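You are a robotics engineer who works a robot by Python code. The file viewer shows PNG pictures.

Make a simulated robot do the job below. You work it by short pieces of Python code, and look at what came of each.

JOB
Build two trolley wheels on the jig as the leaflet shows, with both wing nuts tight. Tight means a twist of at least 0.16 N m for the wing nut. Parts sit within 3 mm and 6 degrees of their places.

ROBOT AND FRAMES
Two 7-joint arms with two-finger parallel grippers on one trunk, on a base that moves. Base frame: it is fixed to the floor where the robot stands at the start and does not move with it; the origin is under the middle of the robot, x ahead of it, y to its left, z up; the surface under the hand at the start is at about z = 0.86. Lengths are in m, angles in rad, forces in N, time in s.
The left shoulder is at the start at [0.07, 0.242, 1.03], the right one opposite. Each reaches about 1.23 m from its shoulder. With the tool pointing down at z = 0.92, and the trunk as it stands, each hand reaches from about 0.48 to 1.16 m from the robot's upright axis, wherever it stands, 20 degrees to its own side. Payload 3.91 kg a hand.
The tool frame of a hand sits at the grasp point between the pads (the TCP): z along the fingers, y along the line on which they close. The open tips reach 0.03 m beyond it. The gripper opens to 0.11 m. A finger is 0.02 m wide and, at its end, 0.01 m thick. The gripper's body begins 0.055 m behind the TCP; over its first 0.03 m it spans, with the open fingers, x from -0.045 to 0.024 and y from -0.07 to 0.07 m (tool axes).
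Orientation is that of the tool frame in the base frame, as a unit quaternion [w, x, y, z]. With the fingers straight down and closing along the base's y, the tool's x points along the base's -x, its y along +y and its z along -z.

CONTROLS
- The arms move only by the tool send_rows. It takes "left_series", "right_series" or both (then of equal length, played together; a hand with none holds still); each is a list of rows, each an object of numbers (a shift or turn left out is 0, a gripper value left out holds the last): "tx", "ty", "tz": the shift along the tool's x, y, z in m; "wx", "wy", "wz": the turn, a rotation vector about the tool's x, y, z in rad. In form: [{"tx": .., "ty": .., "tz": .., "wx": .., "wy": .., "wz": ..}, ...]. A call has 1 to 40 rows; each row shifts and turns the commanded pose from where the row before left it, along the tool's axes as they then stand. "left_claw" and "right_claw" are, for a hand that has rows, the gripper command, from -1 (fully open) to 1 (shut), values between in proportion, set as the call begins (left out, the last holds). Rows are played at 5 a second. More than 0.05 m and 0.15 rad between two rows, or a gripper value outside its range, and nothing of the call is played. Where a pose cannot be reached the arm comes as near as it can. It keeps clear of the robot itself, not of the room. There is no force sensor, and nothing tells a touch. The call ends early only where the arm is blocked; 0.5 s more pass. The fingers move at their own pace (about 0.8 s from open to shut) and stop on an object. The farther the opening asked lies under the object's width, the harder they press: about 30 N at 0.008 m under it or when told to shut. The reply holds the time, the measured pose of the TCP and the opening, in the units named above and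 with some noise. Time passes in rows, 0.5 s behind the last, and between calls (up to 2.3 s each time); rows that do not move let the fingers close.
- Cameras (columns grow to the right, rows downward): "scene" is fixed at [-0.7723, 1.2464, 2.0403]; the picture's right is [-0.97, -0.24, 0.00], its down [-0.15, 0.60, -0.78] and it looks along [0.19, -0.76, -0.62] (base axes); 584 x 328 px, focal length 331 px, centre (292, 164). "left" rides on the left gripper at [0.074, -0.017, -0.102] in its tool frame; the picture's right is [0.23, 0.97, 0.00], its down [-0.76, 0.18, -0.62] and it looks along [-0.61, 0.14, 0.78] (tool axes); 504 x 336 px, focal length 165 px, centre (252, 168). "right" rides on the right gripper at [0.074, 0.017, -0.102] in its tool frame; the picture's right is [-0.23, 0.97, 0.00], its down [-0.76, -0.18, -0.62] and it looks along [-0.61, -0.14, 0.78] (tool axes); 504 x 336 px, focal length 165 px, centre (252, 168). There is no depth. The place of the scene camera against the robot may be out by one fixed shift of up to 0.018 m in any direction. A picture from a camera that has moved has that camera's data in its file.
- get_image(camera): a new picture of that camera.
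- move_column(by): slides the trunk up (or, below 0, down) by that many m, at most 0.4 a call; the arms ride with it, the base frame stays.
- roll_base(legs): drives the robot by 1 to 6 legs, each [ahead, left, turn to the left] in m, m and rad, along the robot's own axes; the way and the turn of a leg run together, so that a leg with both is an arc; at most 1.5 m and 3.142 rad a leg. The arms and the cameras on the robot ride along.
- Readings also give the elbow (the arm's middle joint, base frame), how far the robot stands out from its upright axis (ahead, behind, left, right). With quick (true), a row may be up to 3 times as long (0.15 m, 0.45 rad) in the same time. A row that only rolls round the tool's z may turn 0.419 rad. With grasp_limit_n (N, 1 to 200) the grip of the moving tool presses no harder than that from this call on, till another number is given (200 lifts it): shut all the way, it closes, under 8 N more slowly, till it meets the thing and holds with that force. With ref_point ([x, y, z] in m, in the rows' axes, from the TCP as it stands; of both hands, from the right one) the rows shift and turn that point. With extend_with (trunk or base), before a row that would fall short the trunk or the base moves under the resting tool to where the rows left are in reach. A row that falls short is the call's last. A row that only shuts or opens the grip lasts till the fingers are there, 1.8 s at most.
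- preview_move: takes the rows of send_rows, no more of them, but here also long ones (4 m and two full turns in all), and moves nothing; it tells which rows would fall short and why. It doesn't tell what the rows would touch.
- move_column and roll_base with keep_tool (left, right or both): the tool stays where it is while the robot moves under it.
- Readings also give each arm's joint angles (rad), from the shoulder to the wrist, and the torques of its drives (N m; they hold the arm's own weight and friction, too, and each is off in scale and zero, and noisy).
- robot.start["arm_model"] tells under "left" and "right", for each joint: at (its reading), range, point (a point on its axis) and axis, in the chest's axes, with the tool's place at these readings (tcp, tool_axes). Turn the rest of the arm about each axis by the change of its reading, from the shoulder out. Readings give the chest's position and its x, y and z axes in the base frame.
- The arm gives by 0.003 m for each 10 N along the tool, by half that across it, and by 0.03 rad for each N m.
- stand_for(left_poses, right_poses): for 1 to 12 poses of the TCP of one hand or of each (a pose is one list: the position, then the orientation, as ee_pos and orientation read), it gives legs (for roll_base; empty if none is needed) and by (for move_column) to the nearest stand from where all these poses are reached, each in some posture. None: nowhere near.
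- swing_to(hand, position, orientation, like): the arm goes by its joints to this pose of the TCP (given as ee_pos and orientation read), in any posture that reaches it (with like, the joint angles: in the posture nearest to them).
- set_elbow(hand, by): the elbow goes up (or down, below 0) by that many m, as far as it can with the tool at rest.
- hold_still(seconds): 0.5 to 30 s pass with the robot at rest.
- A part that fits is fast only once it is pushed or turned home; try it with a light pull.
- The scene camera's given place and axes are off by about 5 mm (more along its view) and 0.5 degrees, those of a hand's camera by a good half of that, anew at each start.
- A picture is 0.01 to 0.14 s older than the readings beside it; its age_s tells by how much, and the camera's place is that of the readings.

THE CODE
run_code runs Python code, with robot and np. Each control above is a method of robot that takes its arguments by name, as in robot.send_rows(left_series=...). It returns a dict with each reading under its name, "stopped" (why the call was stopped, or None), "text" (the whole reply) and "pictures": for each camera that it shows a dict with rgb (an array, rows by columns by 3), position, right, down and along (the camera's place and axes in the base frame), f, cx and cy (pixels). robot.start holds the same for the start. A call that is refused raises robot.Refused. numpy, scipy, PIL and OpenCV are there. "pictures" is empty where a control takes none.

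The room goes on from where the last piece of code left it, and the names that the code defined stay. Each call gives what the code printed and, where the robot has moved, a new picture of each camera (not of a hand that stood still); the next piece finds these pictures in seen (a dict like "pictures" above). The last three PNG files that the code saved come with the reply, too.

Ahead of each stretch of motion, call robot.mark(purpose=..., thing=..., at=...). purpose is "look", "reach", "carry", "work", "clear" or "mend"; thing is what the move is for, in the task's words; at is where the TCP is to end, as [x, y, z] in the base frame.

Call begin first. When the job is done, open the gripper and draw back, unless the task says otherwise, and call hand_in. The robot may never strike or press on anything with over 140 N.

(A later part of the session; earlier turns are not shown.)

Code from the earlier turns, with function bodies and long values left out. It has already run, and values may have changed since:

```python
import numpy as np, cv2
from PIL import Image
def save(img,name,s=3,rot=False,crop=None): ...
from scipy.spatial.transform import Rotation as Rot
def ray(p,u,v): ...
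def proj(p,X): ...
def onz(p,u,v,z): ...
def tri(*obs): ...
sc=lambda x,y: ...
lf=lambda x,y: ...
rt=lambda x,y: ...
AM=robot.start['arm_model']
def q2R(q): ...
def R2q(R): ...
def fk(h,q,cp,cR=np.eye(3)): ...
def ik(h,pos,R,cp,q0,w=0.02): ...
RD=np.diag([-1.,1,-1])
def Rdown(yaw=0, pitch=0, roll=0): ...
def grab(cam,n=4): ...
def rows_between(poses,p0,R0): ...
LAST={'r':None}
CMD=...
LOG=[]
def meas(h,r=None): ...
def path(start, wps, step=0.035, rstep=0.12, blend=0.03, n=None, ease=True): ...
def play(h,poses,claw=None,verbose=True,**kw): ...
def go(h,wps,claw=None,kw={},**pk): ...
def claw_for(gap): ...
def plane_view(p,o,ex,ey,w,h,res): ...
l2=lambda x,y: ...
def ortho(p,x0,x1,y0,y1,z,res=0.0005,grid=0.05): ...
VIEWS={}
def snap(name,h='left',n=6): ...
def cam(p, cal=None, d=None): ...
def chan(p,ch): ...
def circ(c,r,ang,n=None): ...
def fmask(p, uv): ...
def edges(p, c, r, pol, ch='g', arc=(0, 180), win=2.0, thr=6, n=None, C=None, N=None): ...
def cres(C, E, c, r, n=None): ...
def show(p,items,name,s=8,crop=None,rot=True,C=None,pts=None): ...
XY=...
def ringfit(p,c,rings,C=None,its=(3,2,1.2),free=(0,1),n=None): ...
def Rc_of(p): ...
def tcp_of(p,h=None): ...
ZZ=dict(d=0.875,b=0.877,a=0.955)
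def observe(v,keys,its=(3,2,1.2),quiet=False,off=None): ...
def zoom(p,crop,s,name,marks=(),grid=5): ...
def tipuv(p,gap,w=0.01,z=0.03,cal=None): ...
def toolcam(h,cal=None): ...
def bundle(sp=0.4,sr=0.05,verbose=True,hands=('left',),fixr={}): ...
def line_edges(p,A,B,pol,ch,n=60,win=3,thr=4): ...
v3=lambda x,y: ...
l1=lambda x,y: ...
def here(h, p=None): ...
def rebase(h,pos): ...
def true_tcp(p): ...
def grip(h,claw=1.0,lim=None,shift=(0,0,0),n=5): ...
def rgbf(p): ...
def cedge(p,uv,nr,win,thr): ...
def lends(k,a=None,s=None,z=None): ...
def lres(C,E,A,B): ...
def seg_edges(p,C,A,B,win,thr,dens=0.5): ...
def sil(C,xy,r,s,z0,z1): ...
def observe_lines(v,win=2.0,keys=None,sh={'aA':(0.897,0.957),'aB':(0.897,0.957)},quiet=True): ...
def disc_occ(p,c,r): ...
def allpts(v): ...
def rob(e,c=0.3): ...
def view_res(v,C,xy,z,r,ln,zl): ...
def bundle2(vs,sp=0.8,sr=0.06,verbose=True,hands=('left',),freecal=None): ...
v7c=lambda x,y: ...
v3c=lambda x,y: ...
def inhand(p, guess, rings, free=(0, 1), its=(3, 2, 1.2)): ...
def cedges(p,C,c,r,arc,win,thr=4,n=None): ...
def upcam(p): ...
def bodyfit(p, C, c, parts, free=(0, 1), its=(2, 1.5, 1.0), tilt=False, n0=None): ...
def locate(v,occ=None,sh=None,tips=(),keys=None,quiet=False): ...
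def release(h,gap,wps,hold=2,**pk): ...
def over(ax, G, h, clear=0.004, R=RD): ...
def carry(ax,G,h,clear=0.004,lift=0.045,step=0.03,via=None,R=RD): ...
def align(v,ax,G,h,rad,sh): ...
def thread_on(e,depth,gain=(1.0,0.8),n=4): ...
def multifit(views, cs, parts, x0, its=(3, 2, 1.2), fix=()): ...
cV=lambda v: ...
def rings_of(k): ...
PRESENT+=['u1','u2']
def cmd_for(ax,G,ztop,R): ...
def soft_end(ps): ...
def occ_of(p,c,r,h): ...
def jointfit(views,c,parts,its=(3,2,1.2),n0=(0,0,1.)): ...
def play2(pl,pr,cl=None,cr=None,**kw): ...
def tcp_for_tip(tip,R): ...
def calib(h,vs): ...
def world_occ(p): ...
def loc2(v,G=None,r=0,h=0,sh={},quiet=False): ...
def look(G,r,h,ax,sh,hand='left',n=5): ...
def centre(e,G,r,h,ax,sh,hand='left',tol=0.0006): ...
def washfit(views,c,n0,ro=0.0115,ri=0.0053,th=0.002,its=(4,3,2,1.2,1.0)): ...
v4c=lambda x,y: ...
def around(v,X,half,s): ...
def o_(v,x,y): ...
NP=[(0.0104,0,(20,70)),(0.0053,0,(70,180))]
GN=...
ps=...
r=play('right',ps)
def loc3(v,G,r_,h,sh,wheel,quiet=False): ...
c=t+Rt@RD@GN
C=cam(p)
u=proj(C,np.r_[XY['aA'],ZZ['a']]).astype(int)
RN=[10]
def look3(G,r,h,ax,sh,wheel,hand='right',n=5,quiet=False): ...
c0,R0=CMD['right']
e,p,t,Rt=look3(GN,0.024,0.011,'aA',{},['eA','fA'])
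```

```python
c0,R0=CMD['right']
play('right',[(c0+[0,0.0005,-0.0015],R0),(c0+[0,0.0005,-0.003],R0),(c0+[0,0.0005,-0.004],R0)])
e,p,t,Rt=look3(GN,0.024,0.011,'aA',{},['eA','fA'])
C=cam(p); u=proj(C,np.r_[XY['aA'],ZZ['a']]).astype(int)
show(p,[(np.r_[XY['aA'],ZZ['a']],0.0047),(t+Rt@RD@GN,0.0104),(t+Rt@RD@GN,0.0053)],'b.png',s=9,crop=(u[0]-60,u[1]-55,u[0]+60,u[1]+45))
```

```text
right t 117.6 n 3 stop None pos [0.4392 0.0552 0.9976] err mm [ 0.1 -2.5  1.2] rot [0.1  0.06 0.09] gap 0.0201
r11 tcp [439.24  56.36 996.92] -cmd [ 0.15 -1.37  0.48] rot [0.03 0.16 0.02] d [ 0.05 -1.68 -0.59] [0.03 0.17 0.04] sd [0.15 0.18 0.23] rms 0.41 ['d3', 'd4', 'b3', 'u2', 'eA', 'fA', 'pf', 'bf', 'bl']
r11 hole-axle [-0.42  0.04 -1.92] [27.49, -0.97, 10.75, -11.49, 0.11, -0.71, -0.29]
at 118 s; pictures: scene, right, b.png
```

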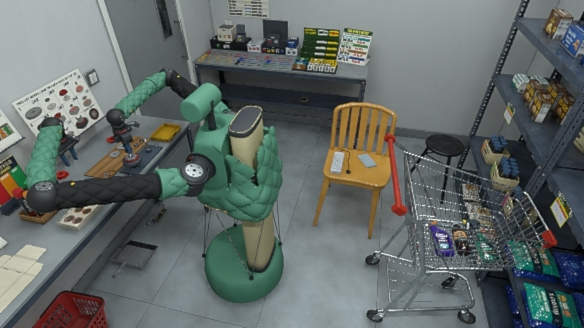

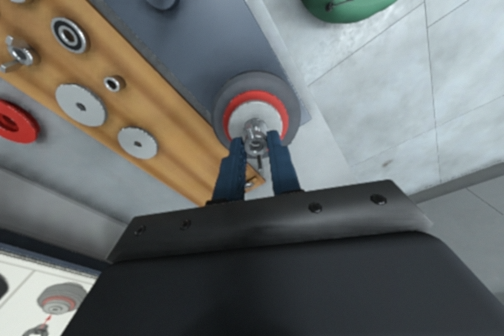

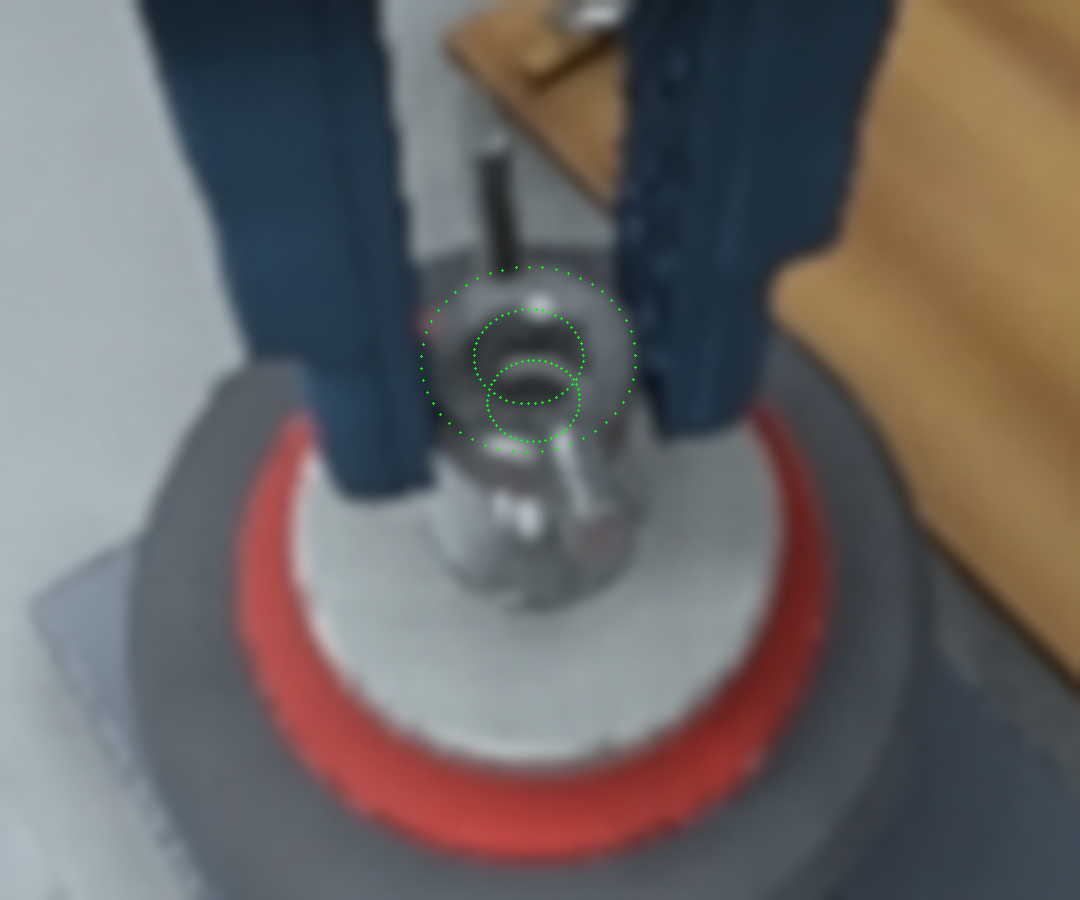

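```python
c0,R0=CMD['right']
play('right',[(c0+[0.0002,0,-0.0013],R0),(c0+[0.0002,0,-0.0025],R0)])
e,p,t,Rt=look3(GN,0.024,0.011,'aA',{},['eA','fA'])
c,n_,Es,m=bodyfit(p,upcam(p),GN,NP,free=(0,1)); print('inhand',c*1000,m)
C=cam(p); u=proj(C,np.r_[XY['aA'],ZZ['a']]).astype(int)
show(p,[(np.r_[XY['aA'],ZZ['a']],0.0047),(t+Rt@RD@GN,0.0104),(t+Rt@RD@GN,0.0053)],'b.png',s=9,crop=(u[0]-60,u[1]-55,u[0]+60,u[1]+45))
```

```text
right t 118.4 n 2 stop None pos [0.4389 0.0563 0.9945] err mm [-0.4 -1.4  0.6] rot [0.19 0.12 0.09] gap 0.0201
r12 tcp [440.08  56.72 993.79] -cmd [ 0.8  -1.01 -0.15] rot [0.11 0.13 0.03] d [0.87 0.12 0.58] [-0.09  0.08 -0.06] sd [0.14 0.23 0.24] rms 0.4 ['d3', 'd4', 'b3', 'u2', 'eA', 'fA', 'pf', 'bf']
r12 hole-axle [ 0.44  0.44 -5.05] [28.41, 0.59, 9.17, -9.99, 0.03, -0.73, -0.16]
inhand [ -0.2301   0.3499 -25.4703] 0.25073382354492735
at 118 s; pictures: scene, right, b.png
```

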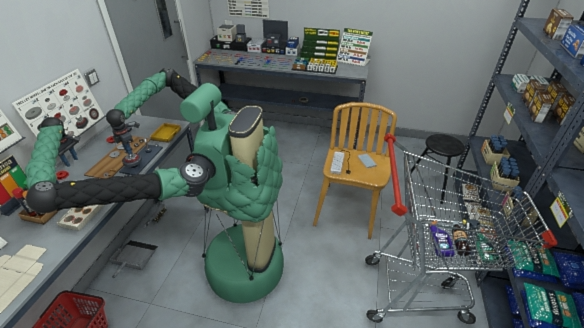

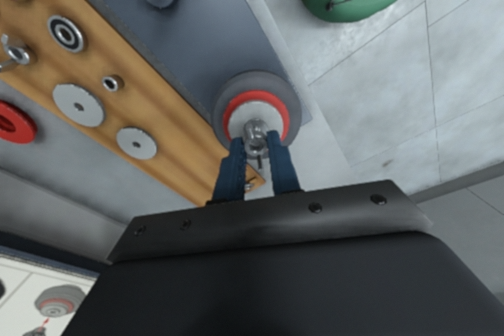

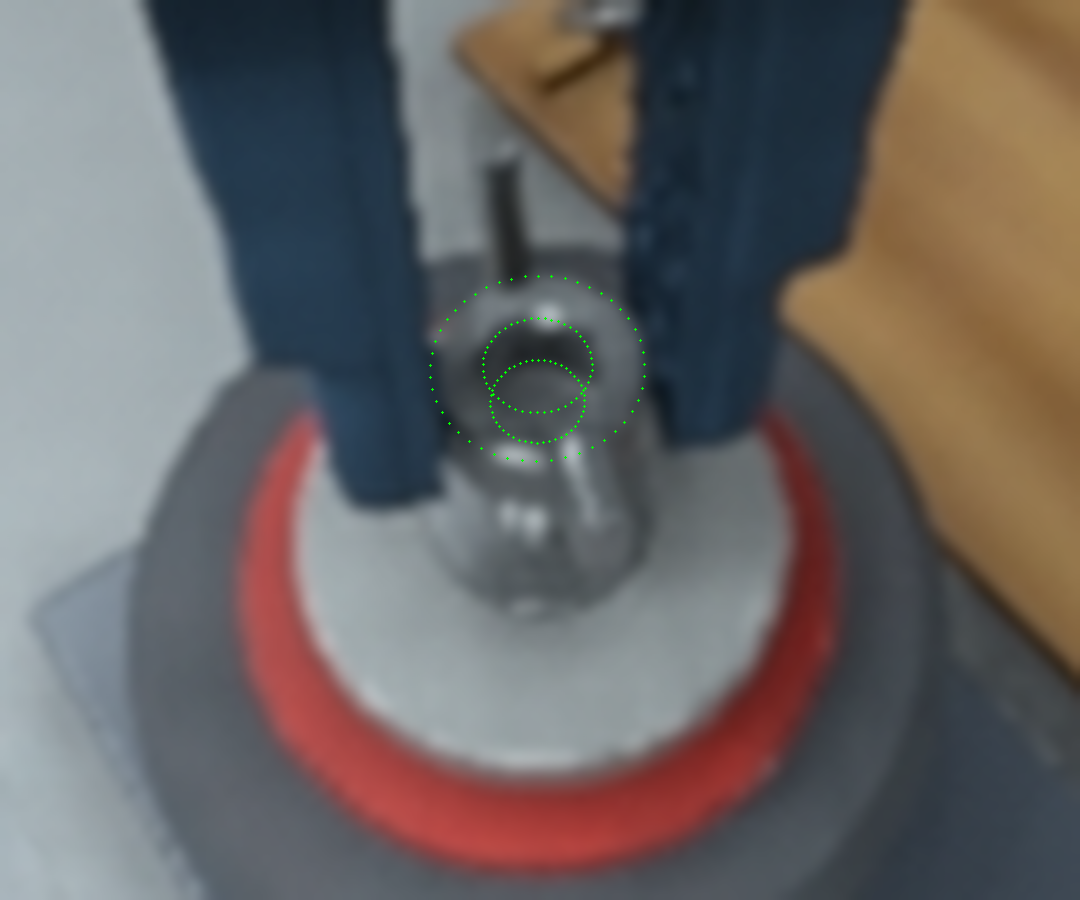

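```python
ims=[]
for v in list(VIEWS):
    p=VIEWS[v]
    if 'hand' not in p: continue
    C=cam(p)
    for ax in ('aA','aB'):
        X=np.r_[XY[ax],0.95]; d=X-C['position']; u=proj(C,X)
        if d@C['along']>0 and 20<u[0]<484 and 20<u[1]<200:
            el=np.degrees(np.arcsin(-d[2]/np.linalg.norm(d)))
            sc=C['f']/(d@C['along'])/1000*np.cos(np.radians(el))
            ims.append((sc,v,ax,el,u))
ims.sort(key=lambda a:-a[0])
for a in ims[:25]: print(round(a[0],2),a[1],a[2],round(a[3]),a[4].round())
tiles=[]
for sc,v,ax,el,u in ims[:12]:
    p=VIEWS[v]; u=u.astype(int); x0=max(0,u[0]-20); y0=max(0,u[1]-25)
    im=cv2.resize(p['rgb'][y0:y0+50,x0:x0+40],None,fx=9,fy=9,interpolation=cv2.INTER_LANCZOS4).copy()
    for z in (0.9624,0.955,0.95,0.945,0.94):
        q=(proj(cam(p),np.r_[XY[ax],z])-[x0,y0])*9; cv2.circle(im,(int(q[0]),int(q[1])),2,(255,0,255),-1)
    im=np.ascontiguousarray(im[::-1,::-1]); cv2.putText(im,v+ax,(5,20),0,0.7,(255,255,0),2); tiles.append(im)
Image.fromarray(np.vstack([np.hstack(tiles[i:i+4]) for i in (0,4,8)])).save('a.png')
```

```text
1.42 v24 aB 18 [ 36. 149.]
1.33 v23 aB 21 [ 48. 139.]
1.26 v32 aB 35 [ 36. 125.]
1.16 v38 aB 32 [ 60. 122.]
1.14 v24 aA 26 [245. 184.]
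1.1 v10 aA 44 [251. 190.]
1.1 v39 aB 47 [57. 23.]
1.09 v46 aB 46 [42. 26.]
1.08 w45 aB 38 [ 59. 118.]
1.06 v37 aB 35 [ 69. 114.]
1.06 v23 aA 29 [247. 175.]
1.06 r6 aB 28 [ 89. 200.]
1.04 w48 aB 40 [ 63. 115.]
0.99 v49 aB 46 [38. 35.]
0.99 v17 aA 46 [249. 183.]
0.97 w53 aB 41 [ 72. 115.]
0.91 r5 aB 32 [104. 185.]
0.89 v22 aB 36 [99. 89.]
0.89 r6 aA 50 [256. 171.]
0.87 v16 aB 43 [ 84. 108.]
0.85 w52 aB 44 [ 85. 108.]
0.85 v9 aB 44 [ 87. 106.]
0.84 w47 aB 44 [ 87. 105.]
0.83 w44 aB 44 [ 88. 105.]
0.83 v38 aA 45 [250. 159.]
at 118 s; pictures: a.png
```

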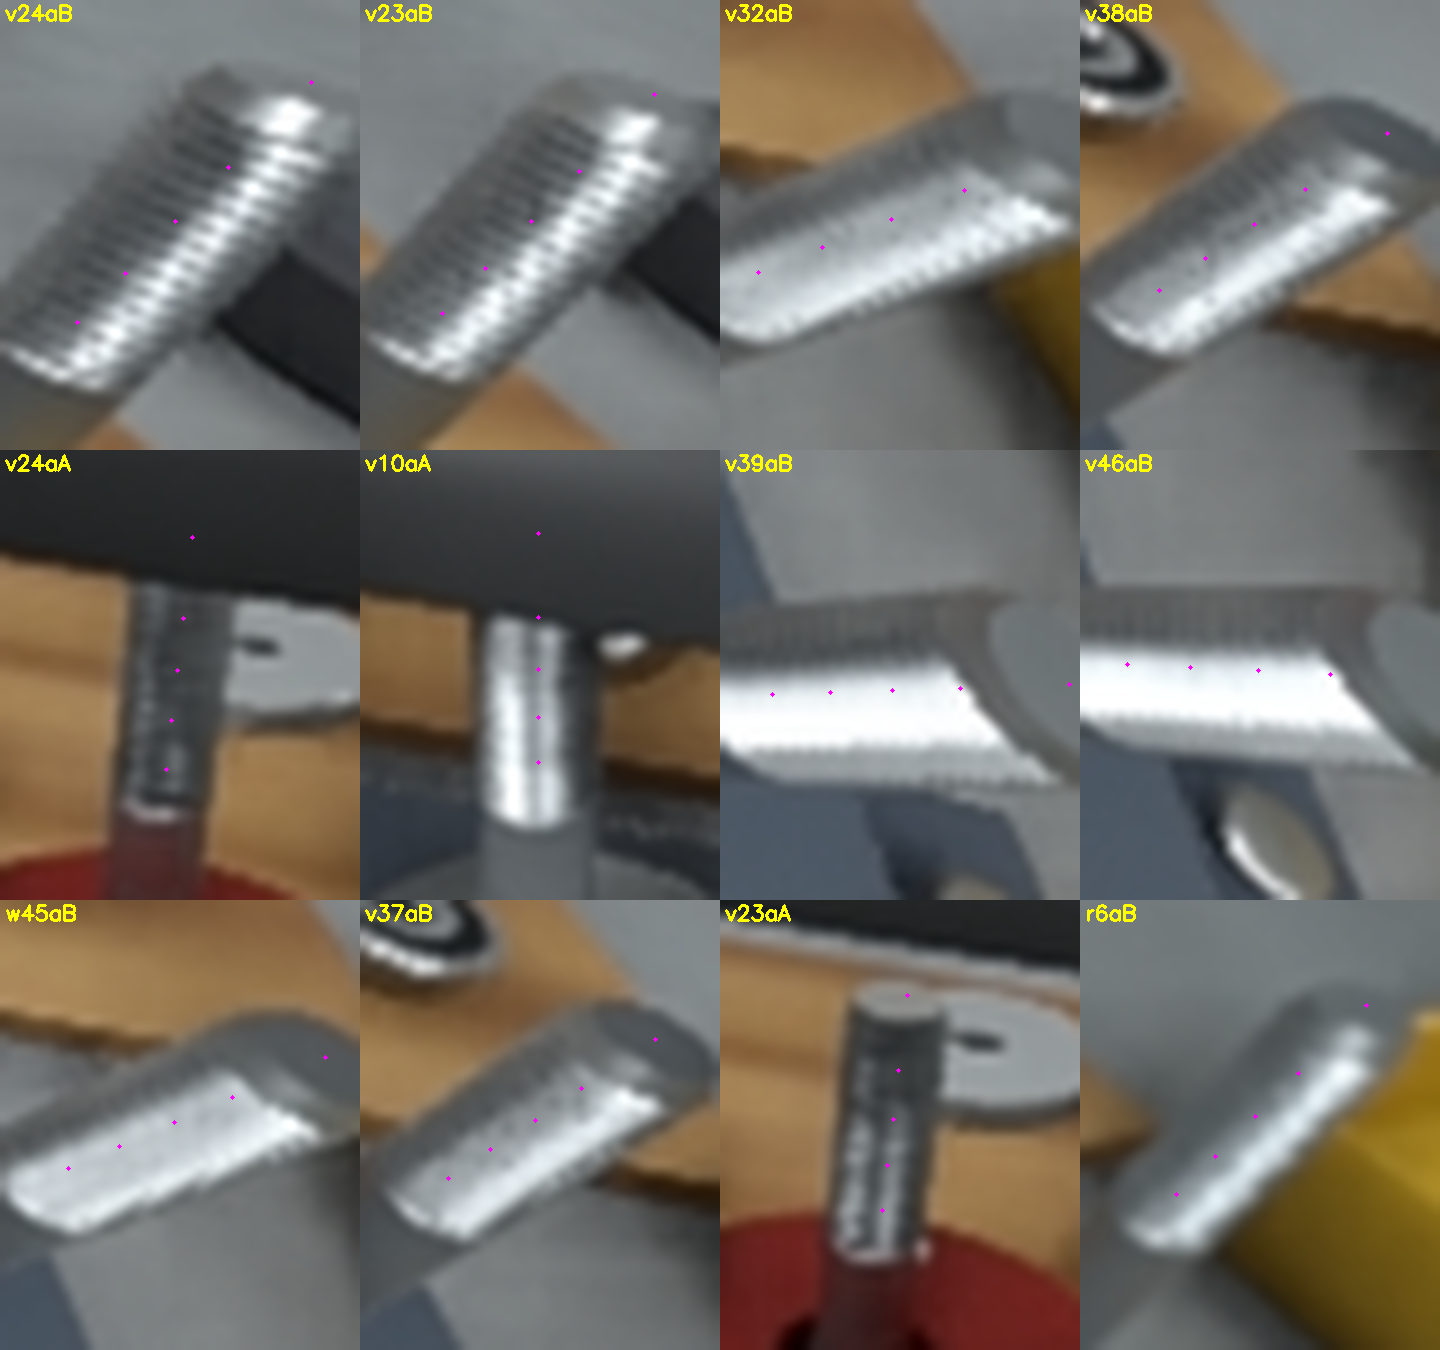

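```python
def jac(h,r):
    q=np.array(r[h+'_joint angles']); cp=np.array(r['chest position']); cR=np.array(r['chest axes']).T
    p0,R0,_=fk(h,q,cp,cR); J=np.zeros((6,7))
    for i in range(7):
        d=q.copy(); d[i]+=1e-4; p1,R1,_=fk(h,d,cp,cR); J[:3,i]=(p1-p0)/1e-4; J[3:,i]=Rot.from_matrix(R1@R0.T).as_rotvec()/1e-4
    return J
def force(h,tau0,r=None):
    r=r or LAST['r']; J=jac(h,r); d=np.array(r[h+'_joint torques'])-tau0; w=1/np.array([1,1,1,0.7,0.2,0.2,0.2])
    return -np.linalg.lstsq(J[:3].T*w[:,None],d*w,rcond=None)[0]   # force on the hand
T0=np.array([28.5,-1.0,10.0,-10.9,0.05,-0.8,-0.2])
print(jac('right',LAST['r']).round(2))
c0,R0=CMD['right']
play('right',[(c0+[0,0,-0.0015],R0),(c0+[0,0,-0.003],R0)])
e,p,t,Rt=look3(GN,0.024,0.011,'aA',{},['eA','fA']); print(force('right',T0))
c,n_,Es,m=bodyfit(p,upcam(p),GN,NP,free=(0,1)); print('inhand',c*1000,m)
C=cam(p); u=proj(C,np.r_[XY['aA'],ZZ['a']]).astype(int)
show(p,[(np.r_[XY['aA'],ZZ['a']],0.0047),(t+Rt@RD@GN,0.0104),(t+Rt@RD@GN,0.0053)],'b.png',s=9,crop=(u[0]-60,u[1]-55,u[0]+60,u[1]+45))
```

```text
[[ 0.03  0.28 -0.07 -0.48 -0.19  0.01 -0.  ]
 [ 0.   -0.45  0.16 -0.06 -0.01 -0.19 -0.  ]
 [ 0.48  0.09  0.46 -0.16 -0.   -0.   -0.  ]
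 [ 0.    0.31  0.85 -0.31 -0.07 -1.    0.01]
 [-1.   -0.   -0.44  0.    1.   -0.07  0.  ]
 [ 0.   -0.95  0.28  0.95 -0.02 -0.01 -1.  ]]
right t 119.2 n 2 stop None pos [0.4382 0.0566 0.9893] err mm [-1.1 -1.1 -1.6] rot [0.35 0.09 0.19] gap 0.0201
r13 tcp [439.76  56.78 990.21] -cmd [ 0.48 -0.94 -0.72] rot [0.09 0.17 0.04] d [ 0.02 -0.6  -1.75] [-0.09  0.16 -0.05] sd [0.14 0.24 0.25] rms 0.45 ['d3', 'd4', 'b3', 'u2', 'eA', 'fA', 'pf', 'bf']
r13 hole-axle [ 0.11  0.5  -8.62] [28.78, 0.39, 10.23, -10.33, 0.09, -0.55, -0.19]
[ 0.3672  1.6869 -0.6811]
inhand [  0.2046  -0.5525 -25.4703] 0.24314586304351743
at 119 s; pictures: scene, right, b.png
```

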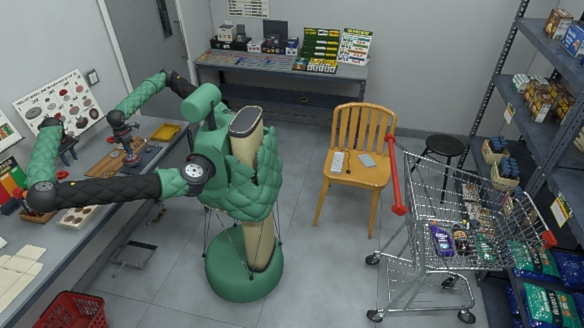

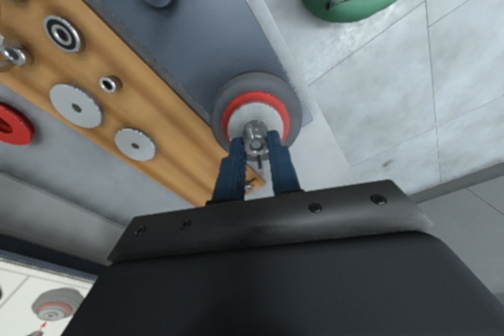

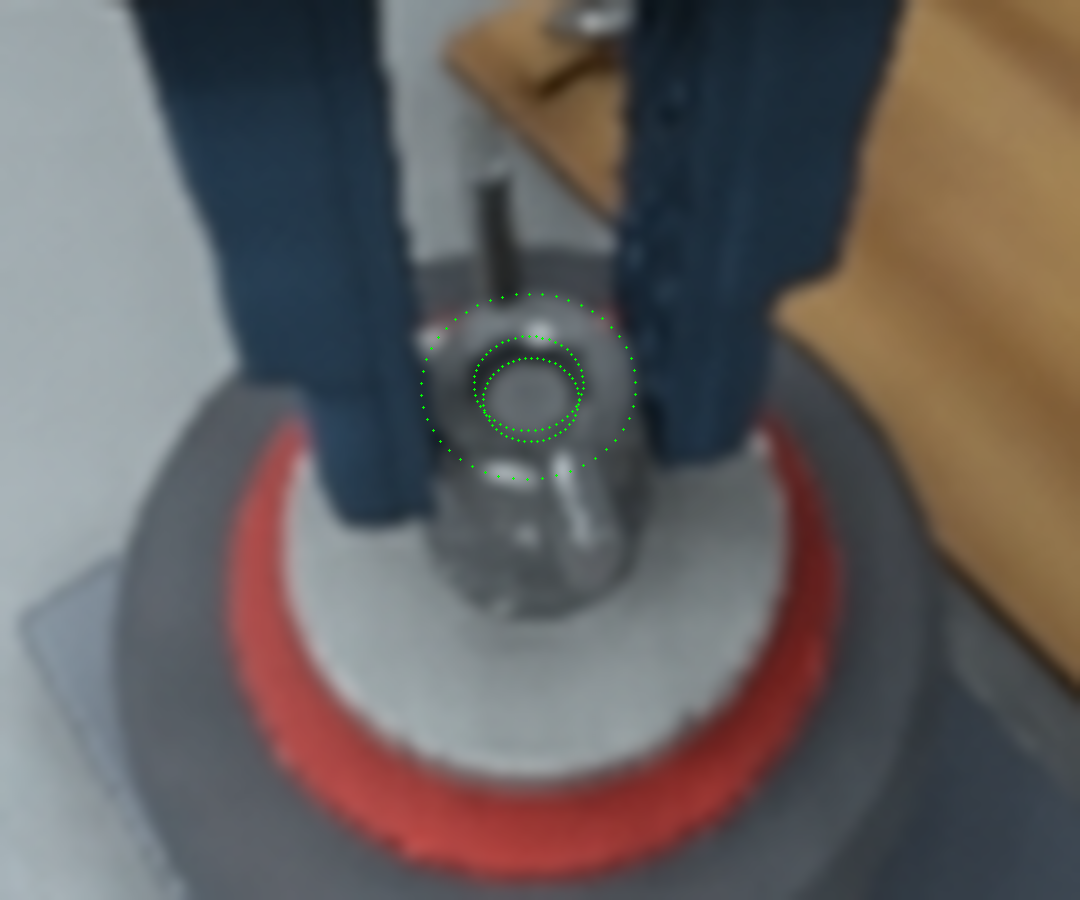

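```python
def chk(G=None,wheel=['eA','fA'],ax='aA',sh={}):
    e,p,t,Rt=look3(GN,0.024,0.011,ax,sh,wheel); print('F',force('right',T0).round(1),'nut bottom z',round(ZZ['a']+e[2],4))
    c,n_,Es,m=bodyfit(p,upcam(p),GN,NP,free=(0,1)); print('inhand',c*1000,m)
    C=cam(p); u=proj(C,np.r_[XY[ax],ZZ['a']]).astype(int)
    show(p,[(np.r_[XY[ax],ZZ['a']],0.0047),(t+Rt@RD@GN,0.0104),(t+Rt@RD@GN,0.0053)],'b.png',s=9,crop=(u[0]-60,u[1]-55,u[0]+60,u[1]+45))
    return e,p,t,Rt
c0,R0=CMD['right']
play('right',[(c0+[0,-0.0002,-0.002],R0),(c0+[0,-0.0002,-0.004],R0),(c0+[0,-0.0002,-0.0055],R0)])
e,p,t,Rt=chk()
```

```text
right t 120.2 n 3 stop None pos [0.4385 0.0557 0.984 ] err mm [-0.8 -1.8 -1.4] rot [0.25 0.03 0.19] gap 0.0201
r14 tcp [439.79  56.99 984.35] -cmd [ 0.51 -0.54 -1.08] rot [ 0.01  0.07 -0.06] d [ 0.17  0.03 -1.09] [-0.2   0.02 -0.14] sd [0.14 0.25 0.23] rms 0.37 ['d3', 'd4', 'b3', 'eA', 'fA', 'pf', 'bf']
r14 hole-axle [  0.17   0.67 -14.48] [29.01, -1.07, 9.64, -10.61, -0.02, -0.6, -0.19]
F [-0.   0.9 -0.1] nut bottom z 0.9479
inhand [  1.3438  -1.2841 -25.4703] 0.23590880257446267
at 120 s; pictures: scene, right, b.png
```

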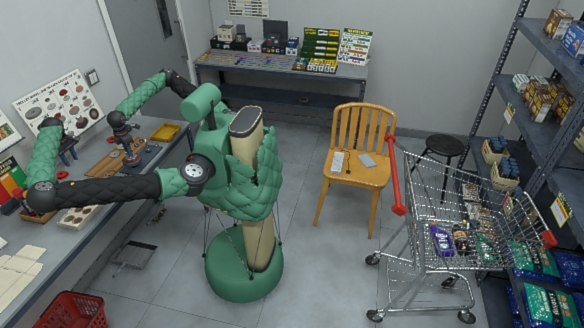

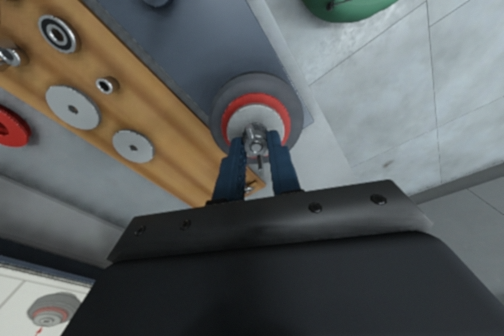

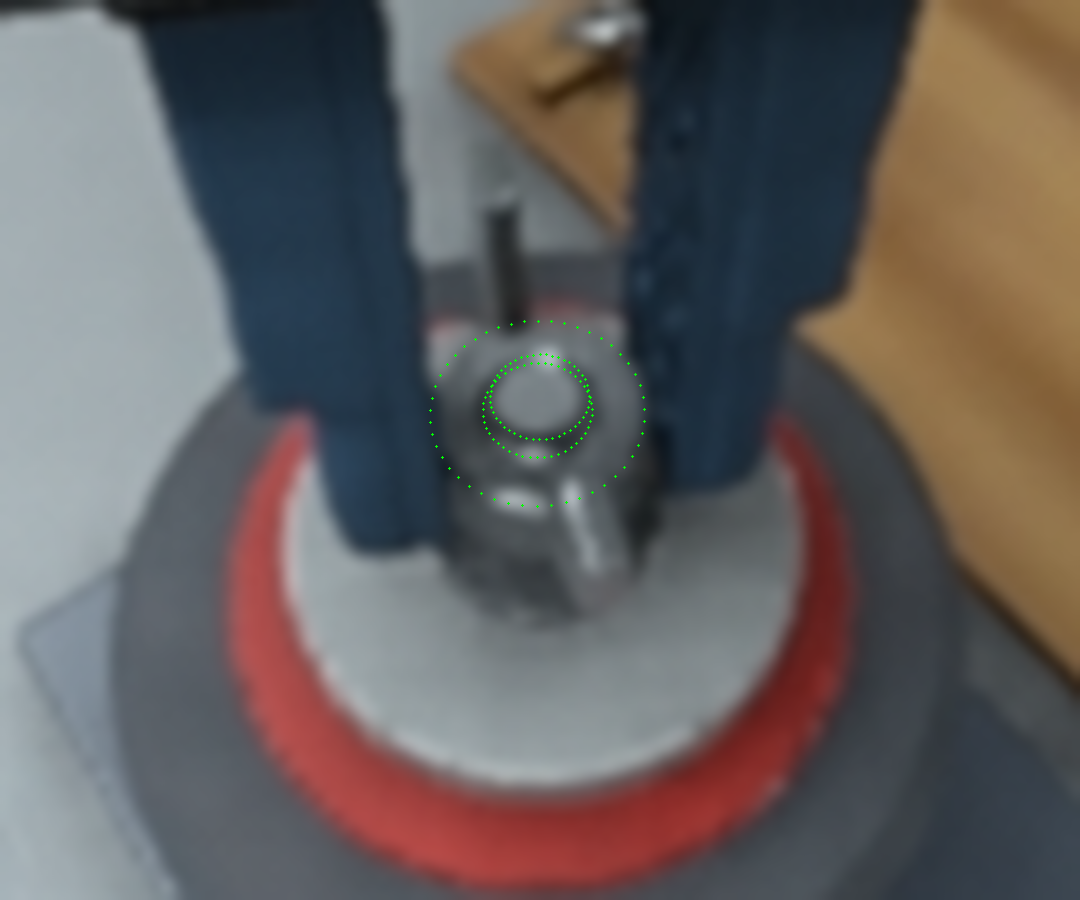

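```python
c0,R0=CMD['right']
play('right',[(c0+[0,-0.0002,-0.002],R0),(c0+[0,-0.0003,-0.004],R0),(c0+[0,-0.0003,-0.0055],R0)])
e,p,t,Rt=chk()
```

```text
right t 120.9 n 3 stop None pos [0.4384 0.0558 0.9824] err mm [-0.9 -1.4  2.5] rot [ 0.1   0.06 -0.  ] gap 0.0201
r15 tcp [439.75  57.29 981.1 ] -cmd [0.46 0.06 1.17] rot [-0.09 -0.09 -0.1 ] d [ 1.59 -0.55 -2.08] [-0.04  0.06 -0.1 ] sd [0.14 0.19 0.22] rms 0.39 ['d3', 'd4', 'b3', 'eA', 'fA', 'pf', 'bf']
r15 hole-axle [  0.21   0.92 -17.73] [26.9, -1.89, 7.1, -8.14, 0.25, -0.39, -0.15]
F [2.  2.  5.1] nut bottom z 0.9446
inhand [  0.1469  -0.4131 -25.4703] 0.2972145273127828
at 121 s; pictures: scene, b.png
```

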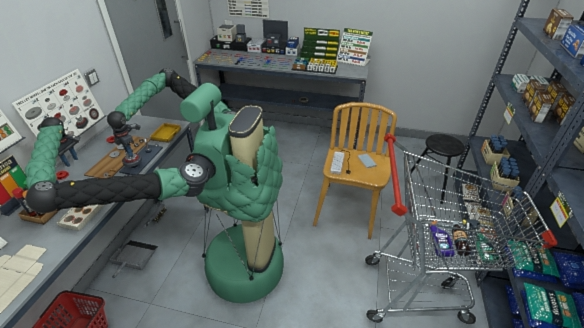

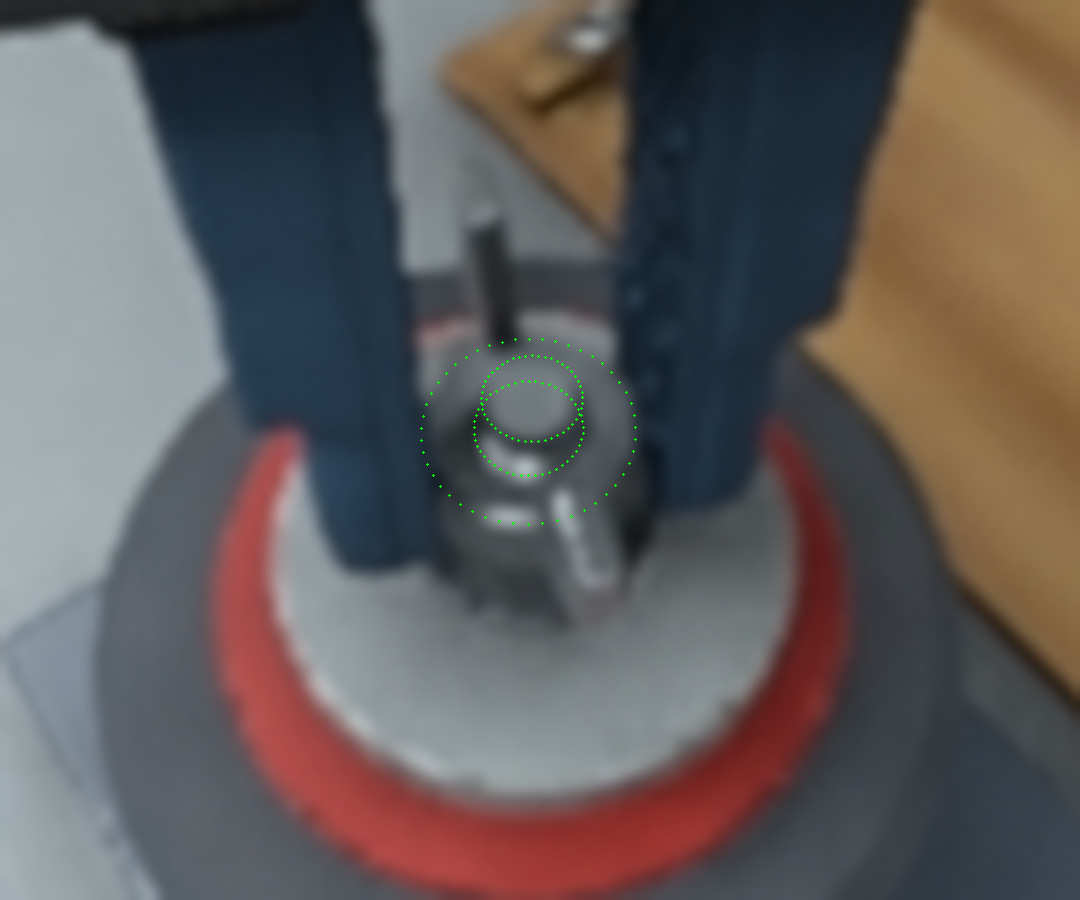

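```python
print(np.array(AM['right']['range']).round(3), LAST['r']['right_joint angles'], [l for l in LAST['r']['text'].split('\n') if 'allow' in l])
for rows in ([dict(wz=0.4)]*15,[dict(wz=0.4,tz=0.0001)]*15):
    try:
        r=robot.preview_move(right_series=rows); print(r['text'][:900]); print('---')
    except robot.Refused as ex: print('refused',ex)
```

```text
[[-1.152  2.967]
 [-0.401  2.566]
 [-2.566  2.566]
 [ 0.035  2.513]
 [-2.862  2.862]
 [-2.007  2.007]
 [-3.002  3.002]] [1.887, 0.457, -1.592, 2.103, -1.279, 1.529, -2.635] ["right joints allow a turn about the tool's z of: [6.283, -0.349]"]
every row is in reach
---
every row is in reach
---
at 121 s; pictures: scene
```

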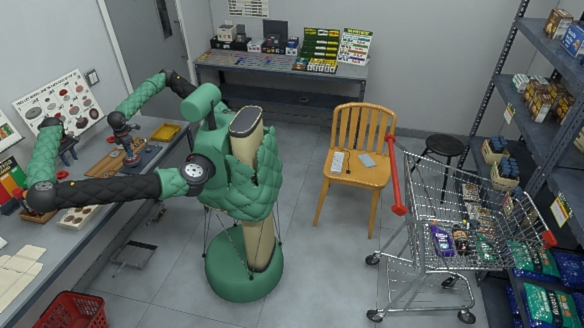

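```python
def spin_poses(h,ang,dz=0.0,step=0.40,start=None):
    c0,R0=start or CMD[h]; n=int(np.ceil(abs(ang)/step+0.9)) if abs(ang)>2*step else int(np.ceil(abs(ang)/step))
    w=np.ones(n)
    if n>3: w[0]=0.55; w[-1]=0.55
    f=np.cumsum(w)/w.sum()
    return [(c0+[0,0,dz*u],R0@Rot.from_rotvec([0,0,ang*u]).as_matrix()) for u in f]
def spin(h,ang,dz=0.0,claw=None,step=0.40,**kw):
    ps=spin_poses(h,ang,dz,step); rows=rows_between(ps,*CMD[h])
    rows=[{k:v for k,v in r.items() if abs(v)>1e-7} or dict(wz=0.0) for r in rows]
    a={h+'_series':rows}
    if claw is not None: a[h+'_claw']=float(claw)
    r=robot.send_rows(**a,**kw); LAST['r']=r; CMD[h]=(ps[-1][0].copy(),ps[-1][1].copy()); p,R=meas(h); LOG.append((h,CMD[h],r))
    print(h,'t',r['t'],'n',len(rows),'stop',r['stopped'],'pos',p,'err mm',((p-CMD[h][0])*1000).round(1),'rot',np.degrees(Rot.from_matrix(R@CMD[h][1].T).as_rotvec()).round(2),'gap',r[h+'_finger_gap'],'q',r[h+'_joint angles'],'tau',r[h+'_joint torques'])
    return r
robot.mark(purpose='work',thing='wing nut',at=[0.4395,0.057,0.978])
spin('right',np.pi)
e,p,t,Rt=chk()
```

```text
right t 123.1 n 9 stop None pos [0.439  0.0557 0.9786] err mm [-0.3 -1.5 -1.3] rot [-0.41  0.01 -0.16] gap 0.0188 q [2.224, 0.393, -1.941, 2.1, -1.082, 1.225, 0.377] tau [25.96, -1.6, 9.1, -18.6, -0.91, -1.51, -0.28]
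r16 tcp [440.51  58.03 979.51] -cmd [ 1.22  0.81 -0.42] rot [-0.23 -0.1   0.52] d [-0.25  1.02 -0.55] [ 0.07 -0.14  0.73] sd [0.21 0.13 0.21] rms 0.56 ['d3', 'd4', 'b3', 'eA', 'fA', 'pf', 'pl', 'bf', 'br']
r16 hole-axle [  0.39   0.68 -19.32] [25.96, -1.6, 9.1, -18.6, -0.91, -1.51, -0.28]
F [-9.1 -4.3  1.3] nut bottom z 0.943
inhand [  2.56    -0.2198 -25.4703] 0.1784031925529181
at 123 s; pictures: scene, right, b.png
```

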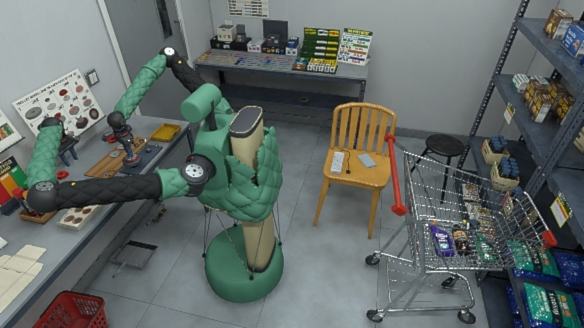

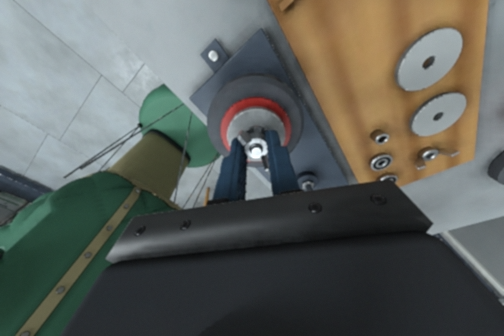

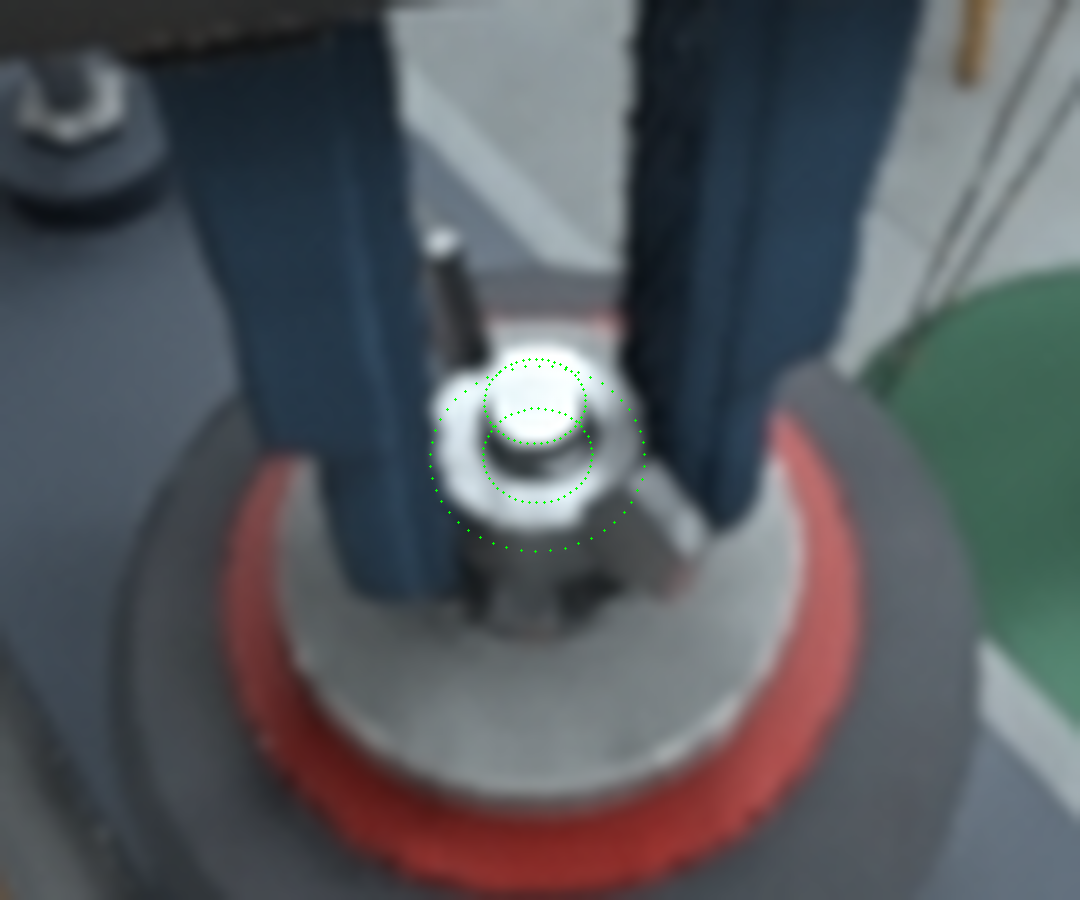

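```python
print([l for l in LAST['r']['text'].split('\n') if 'allow' in l or 'elbow' in l])
p16=VIEWS['r16']; U=upcam(p16)
tiles=[]
for v in ('r13','r14','r15','r16'):
    p=VIEWS[v]; g=p['rgb'][115:175,230:285].astype(float); g=np.clip((g-20)*1.35,0,255).astype(np.uint8)
    im=cv2.resize(g,None,fx=13,fy=13,interpolation=cv2.INTER_CUBIC); tiles.append(im[::-1,::-1])
Image.fromarray(np.vstack([np.hstack(tiles[:2]),np.hstack(tiles[2:])])).save('a.png')
# fit of the bright top face in r16
for parts in ([(0.0098,0,(60,180))],[(0.0098,0,(120,180)),(0.0053,0,(110,180))]):
    c,n_,Es,m=bodyfit(p16,U,GN+[0.002,0,0],parts,free=(0,1)); print(c*1000,m)
show(p16,[(c,0.0098),(c,0.0053)],'b.png',s=14,crop=(230,115,285,175),C=U,pts=np.concatenate(Es))
```

```text
['left_elbow: [0.3143, 0.6134, 1.1884]', 'right_elbow: [0.3669, -0.415, 1.3308]', "right joints allow a turn about the tool's z of: [3.316, -3.491]"]
[  2.6134   0.5601 -25.4703] 0.19531006359139916
[  2.2756  -0.4107 -25.4703] 0.17478966339267582
at 123 s; pictures: a.png, b.png
```

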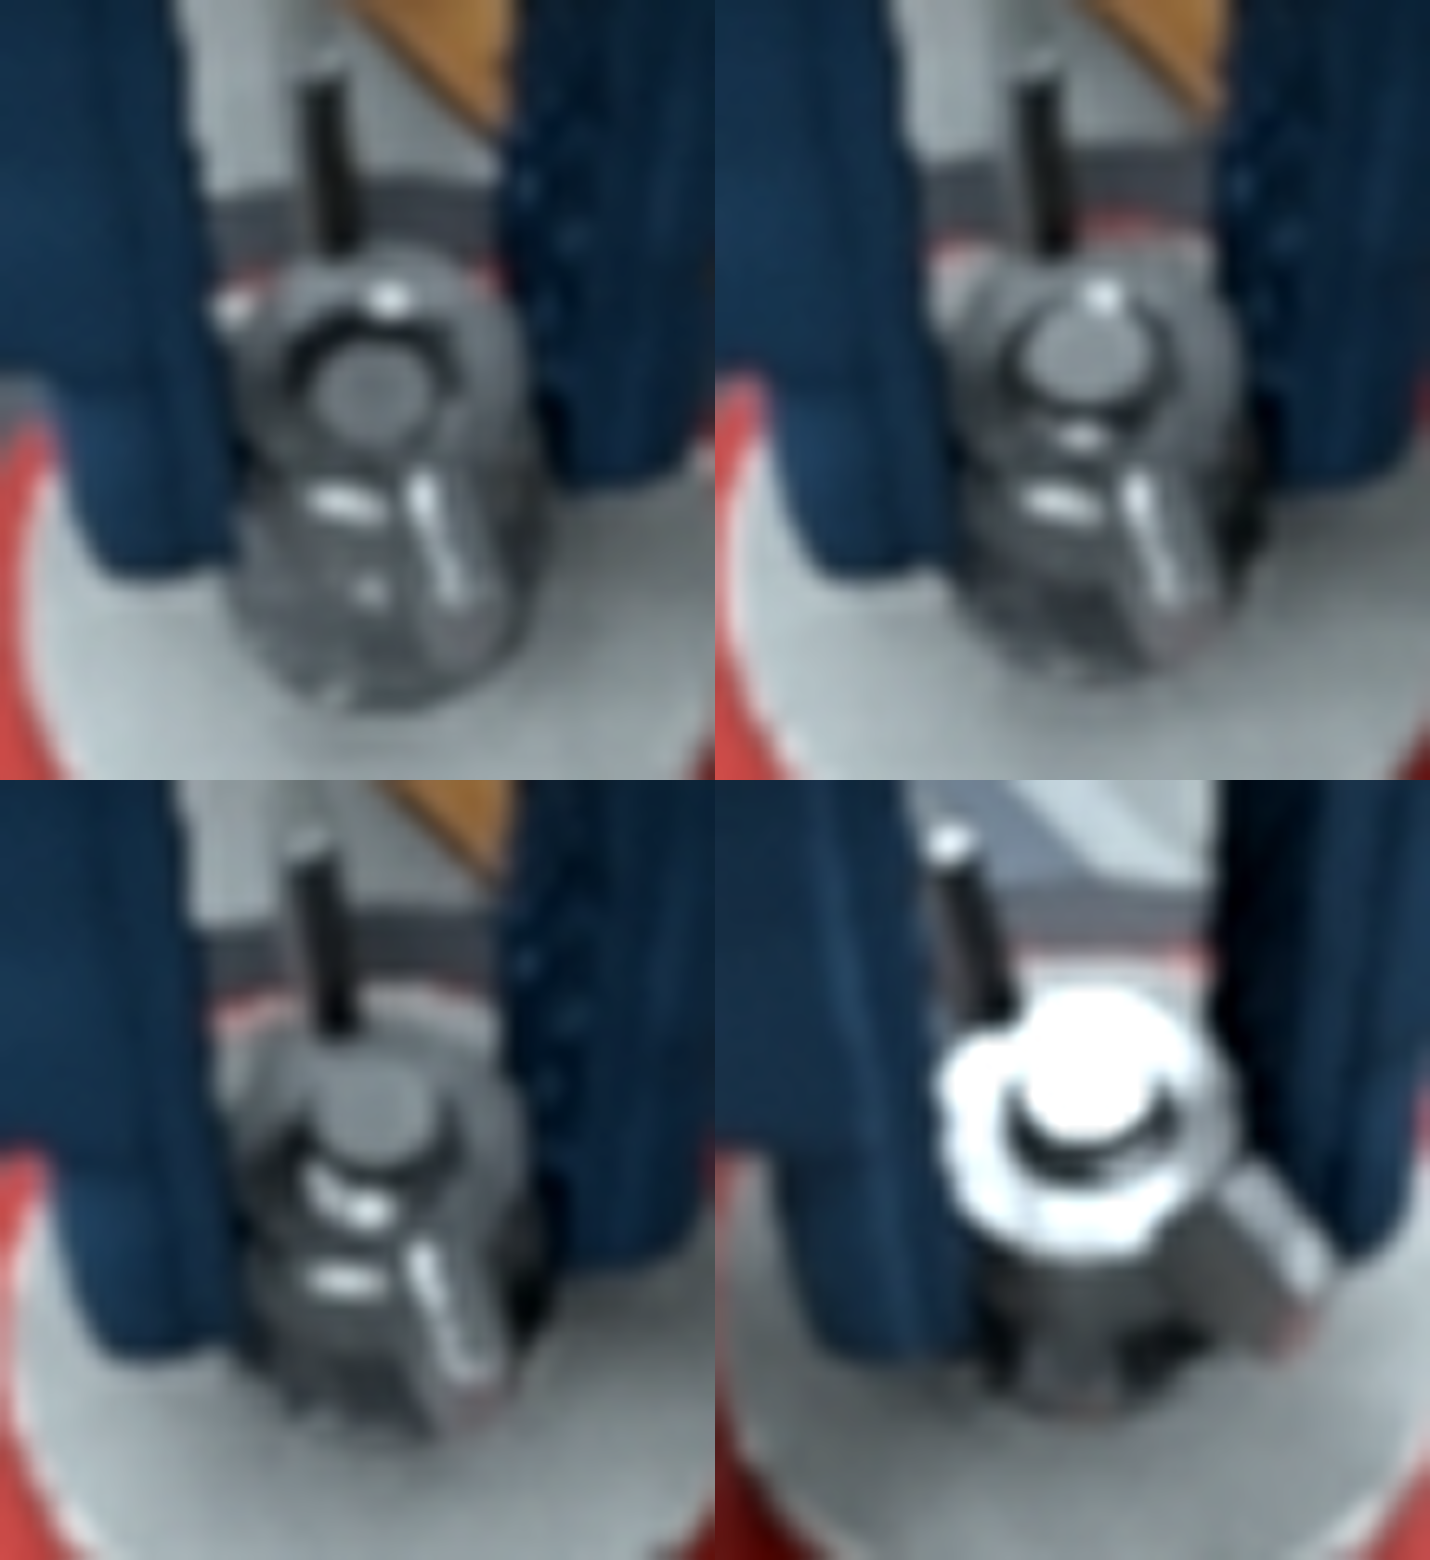

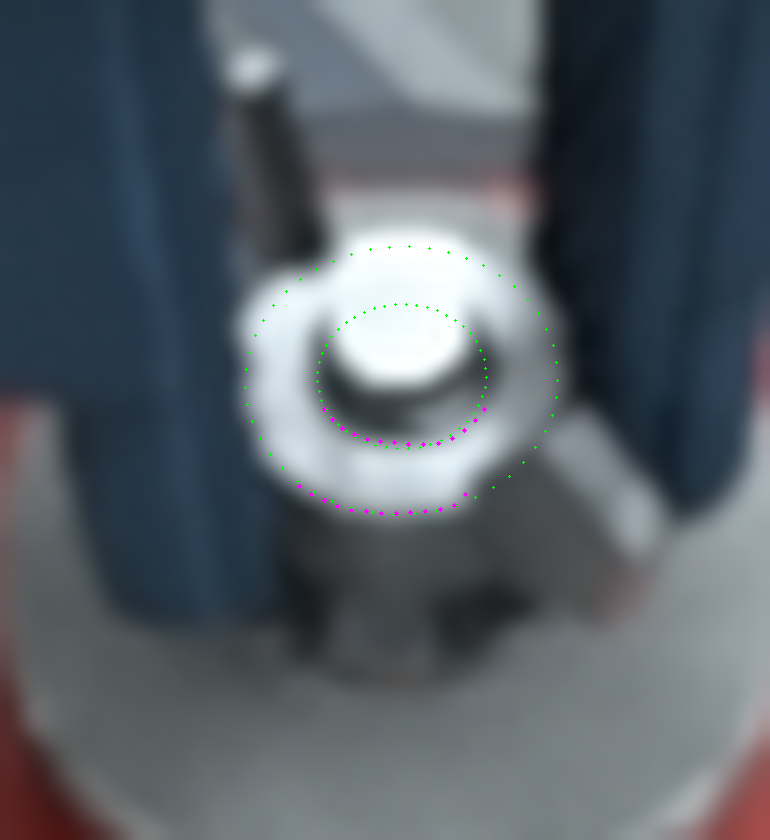

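```python
try:
    spin('right',np.pi,dz=-0.0022)
except robot.Refused as ex:
    print('refused',ex)
e,p,t,Rt=chk()
```

```text
right t 125.4 n 9 stop None pos [0.4391 0.0571 0.977 ] err mm [-0.2 -0.1 -0.7] rot [-0.25 -0.03 -0.32] gap 0.0189 q [2.719, 0.026, -2.47, 2.101, -0.421, 0.754, 2.95] tau [18.77, 8.39, 1.17, -20.41, -0.48, -1.28, -0.24]
r17 tcp [439.45  56.81 977.91] -cmd [ 0.16 -0.42  0.18] rot [-0.38 -0.13 -0.18] d [ 0.86  0.26 -0.89] [-0.06 -0.21  0.15] sd [0.15 0.21 0.24] rms 0.41 ['d3', 'd4', 'b3', 'eA', 'fA', 'pf', 'bf']
r17 hole-axle [ -0.08   0.31 -20.92] [18.77, 8.39, 1.17, -20.41, -0.48, -1.28, -0.24]
F [-15.    4.2   2.5] nut bottom z 0.9414
inhand [  1.8012  -0.8583 -25.4703] 0.19971021459897437
at 125 s; pictures: scene, right, b.png
```

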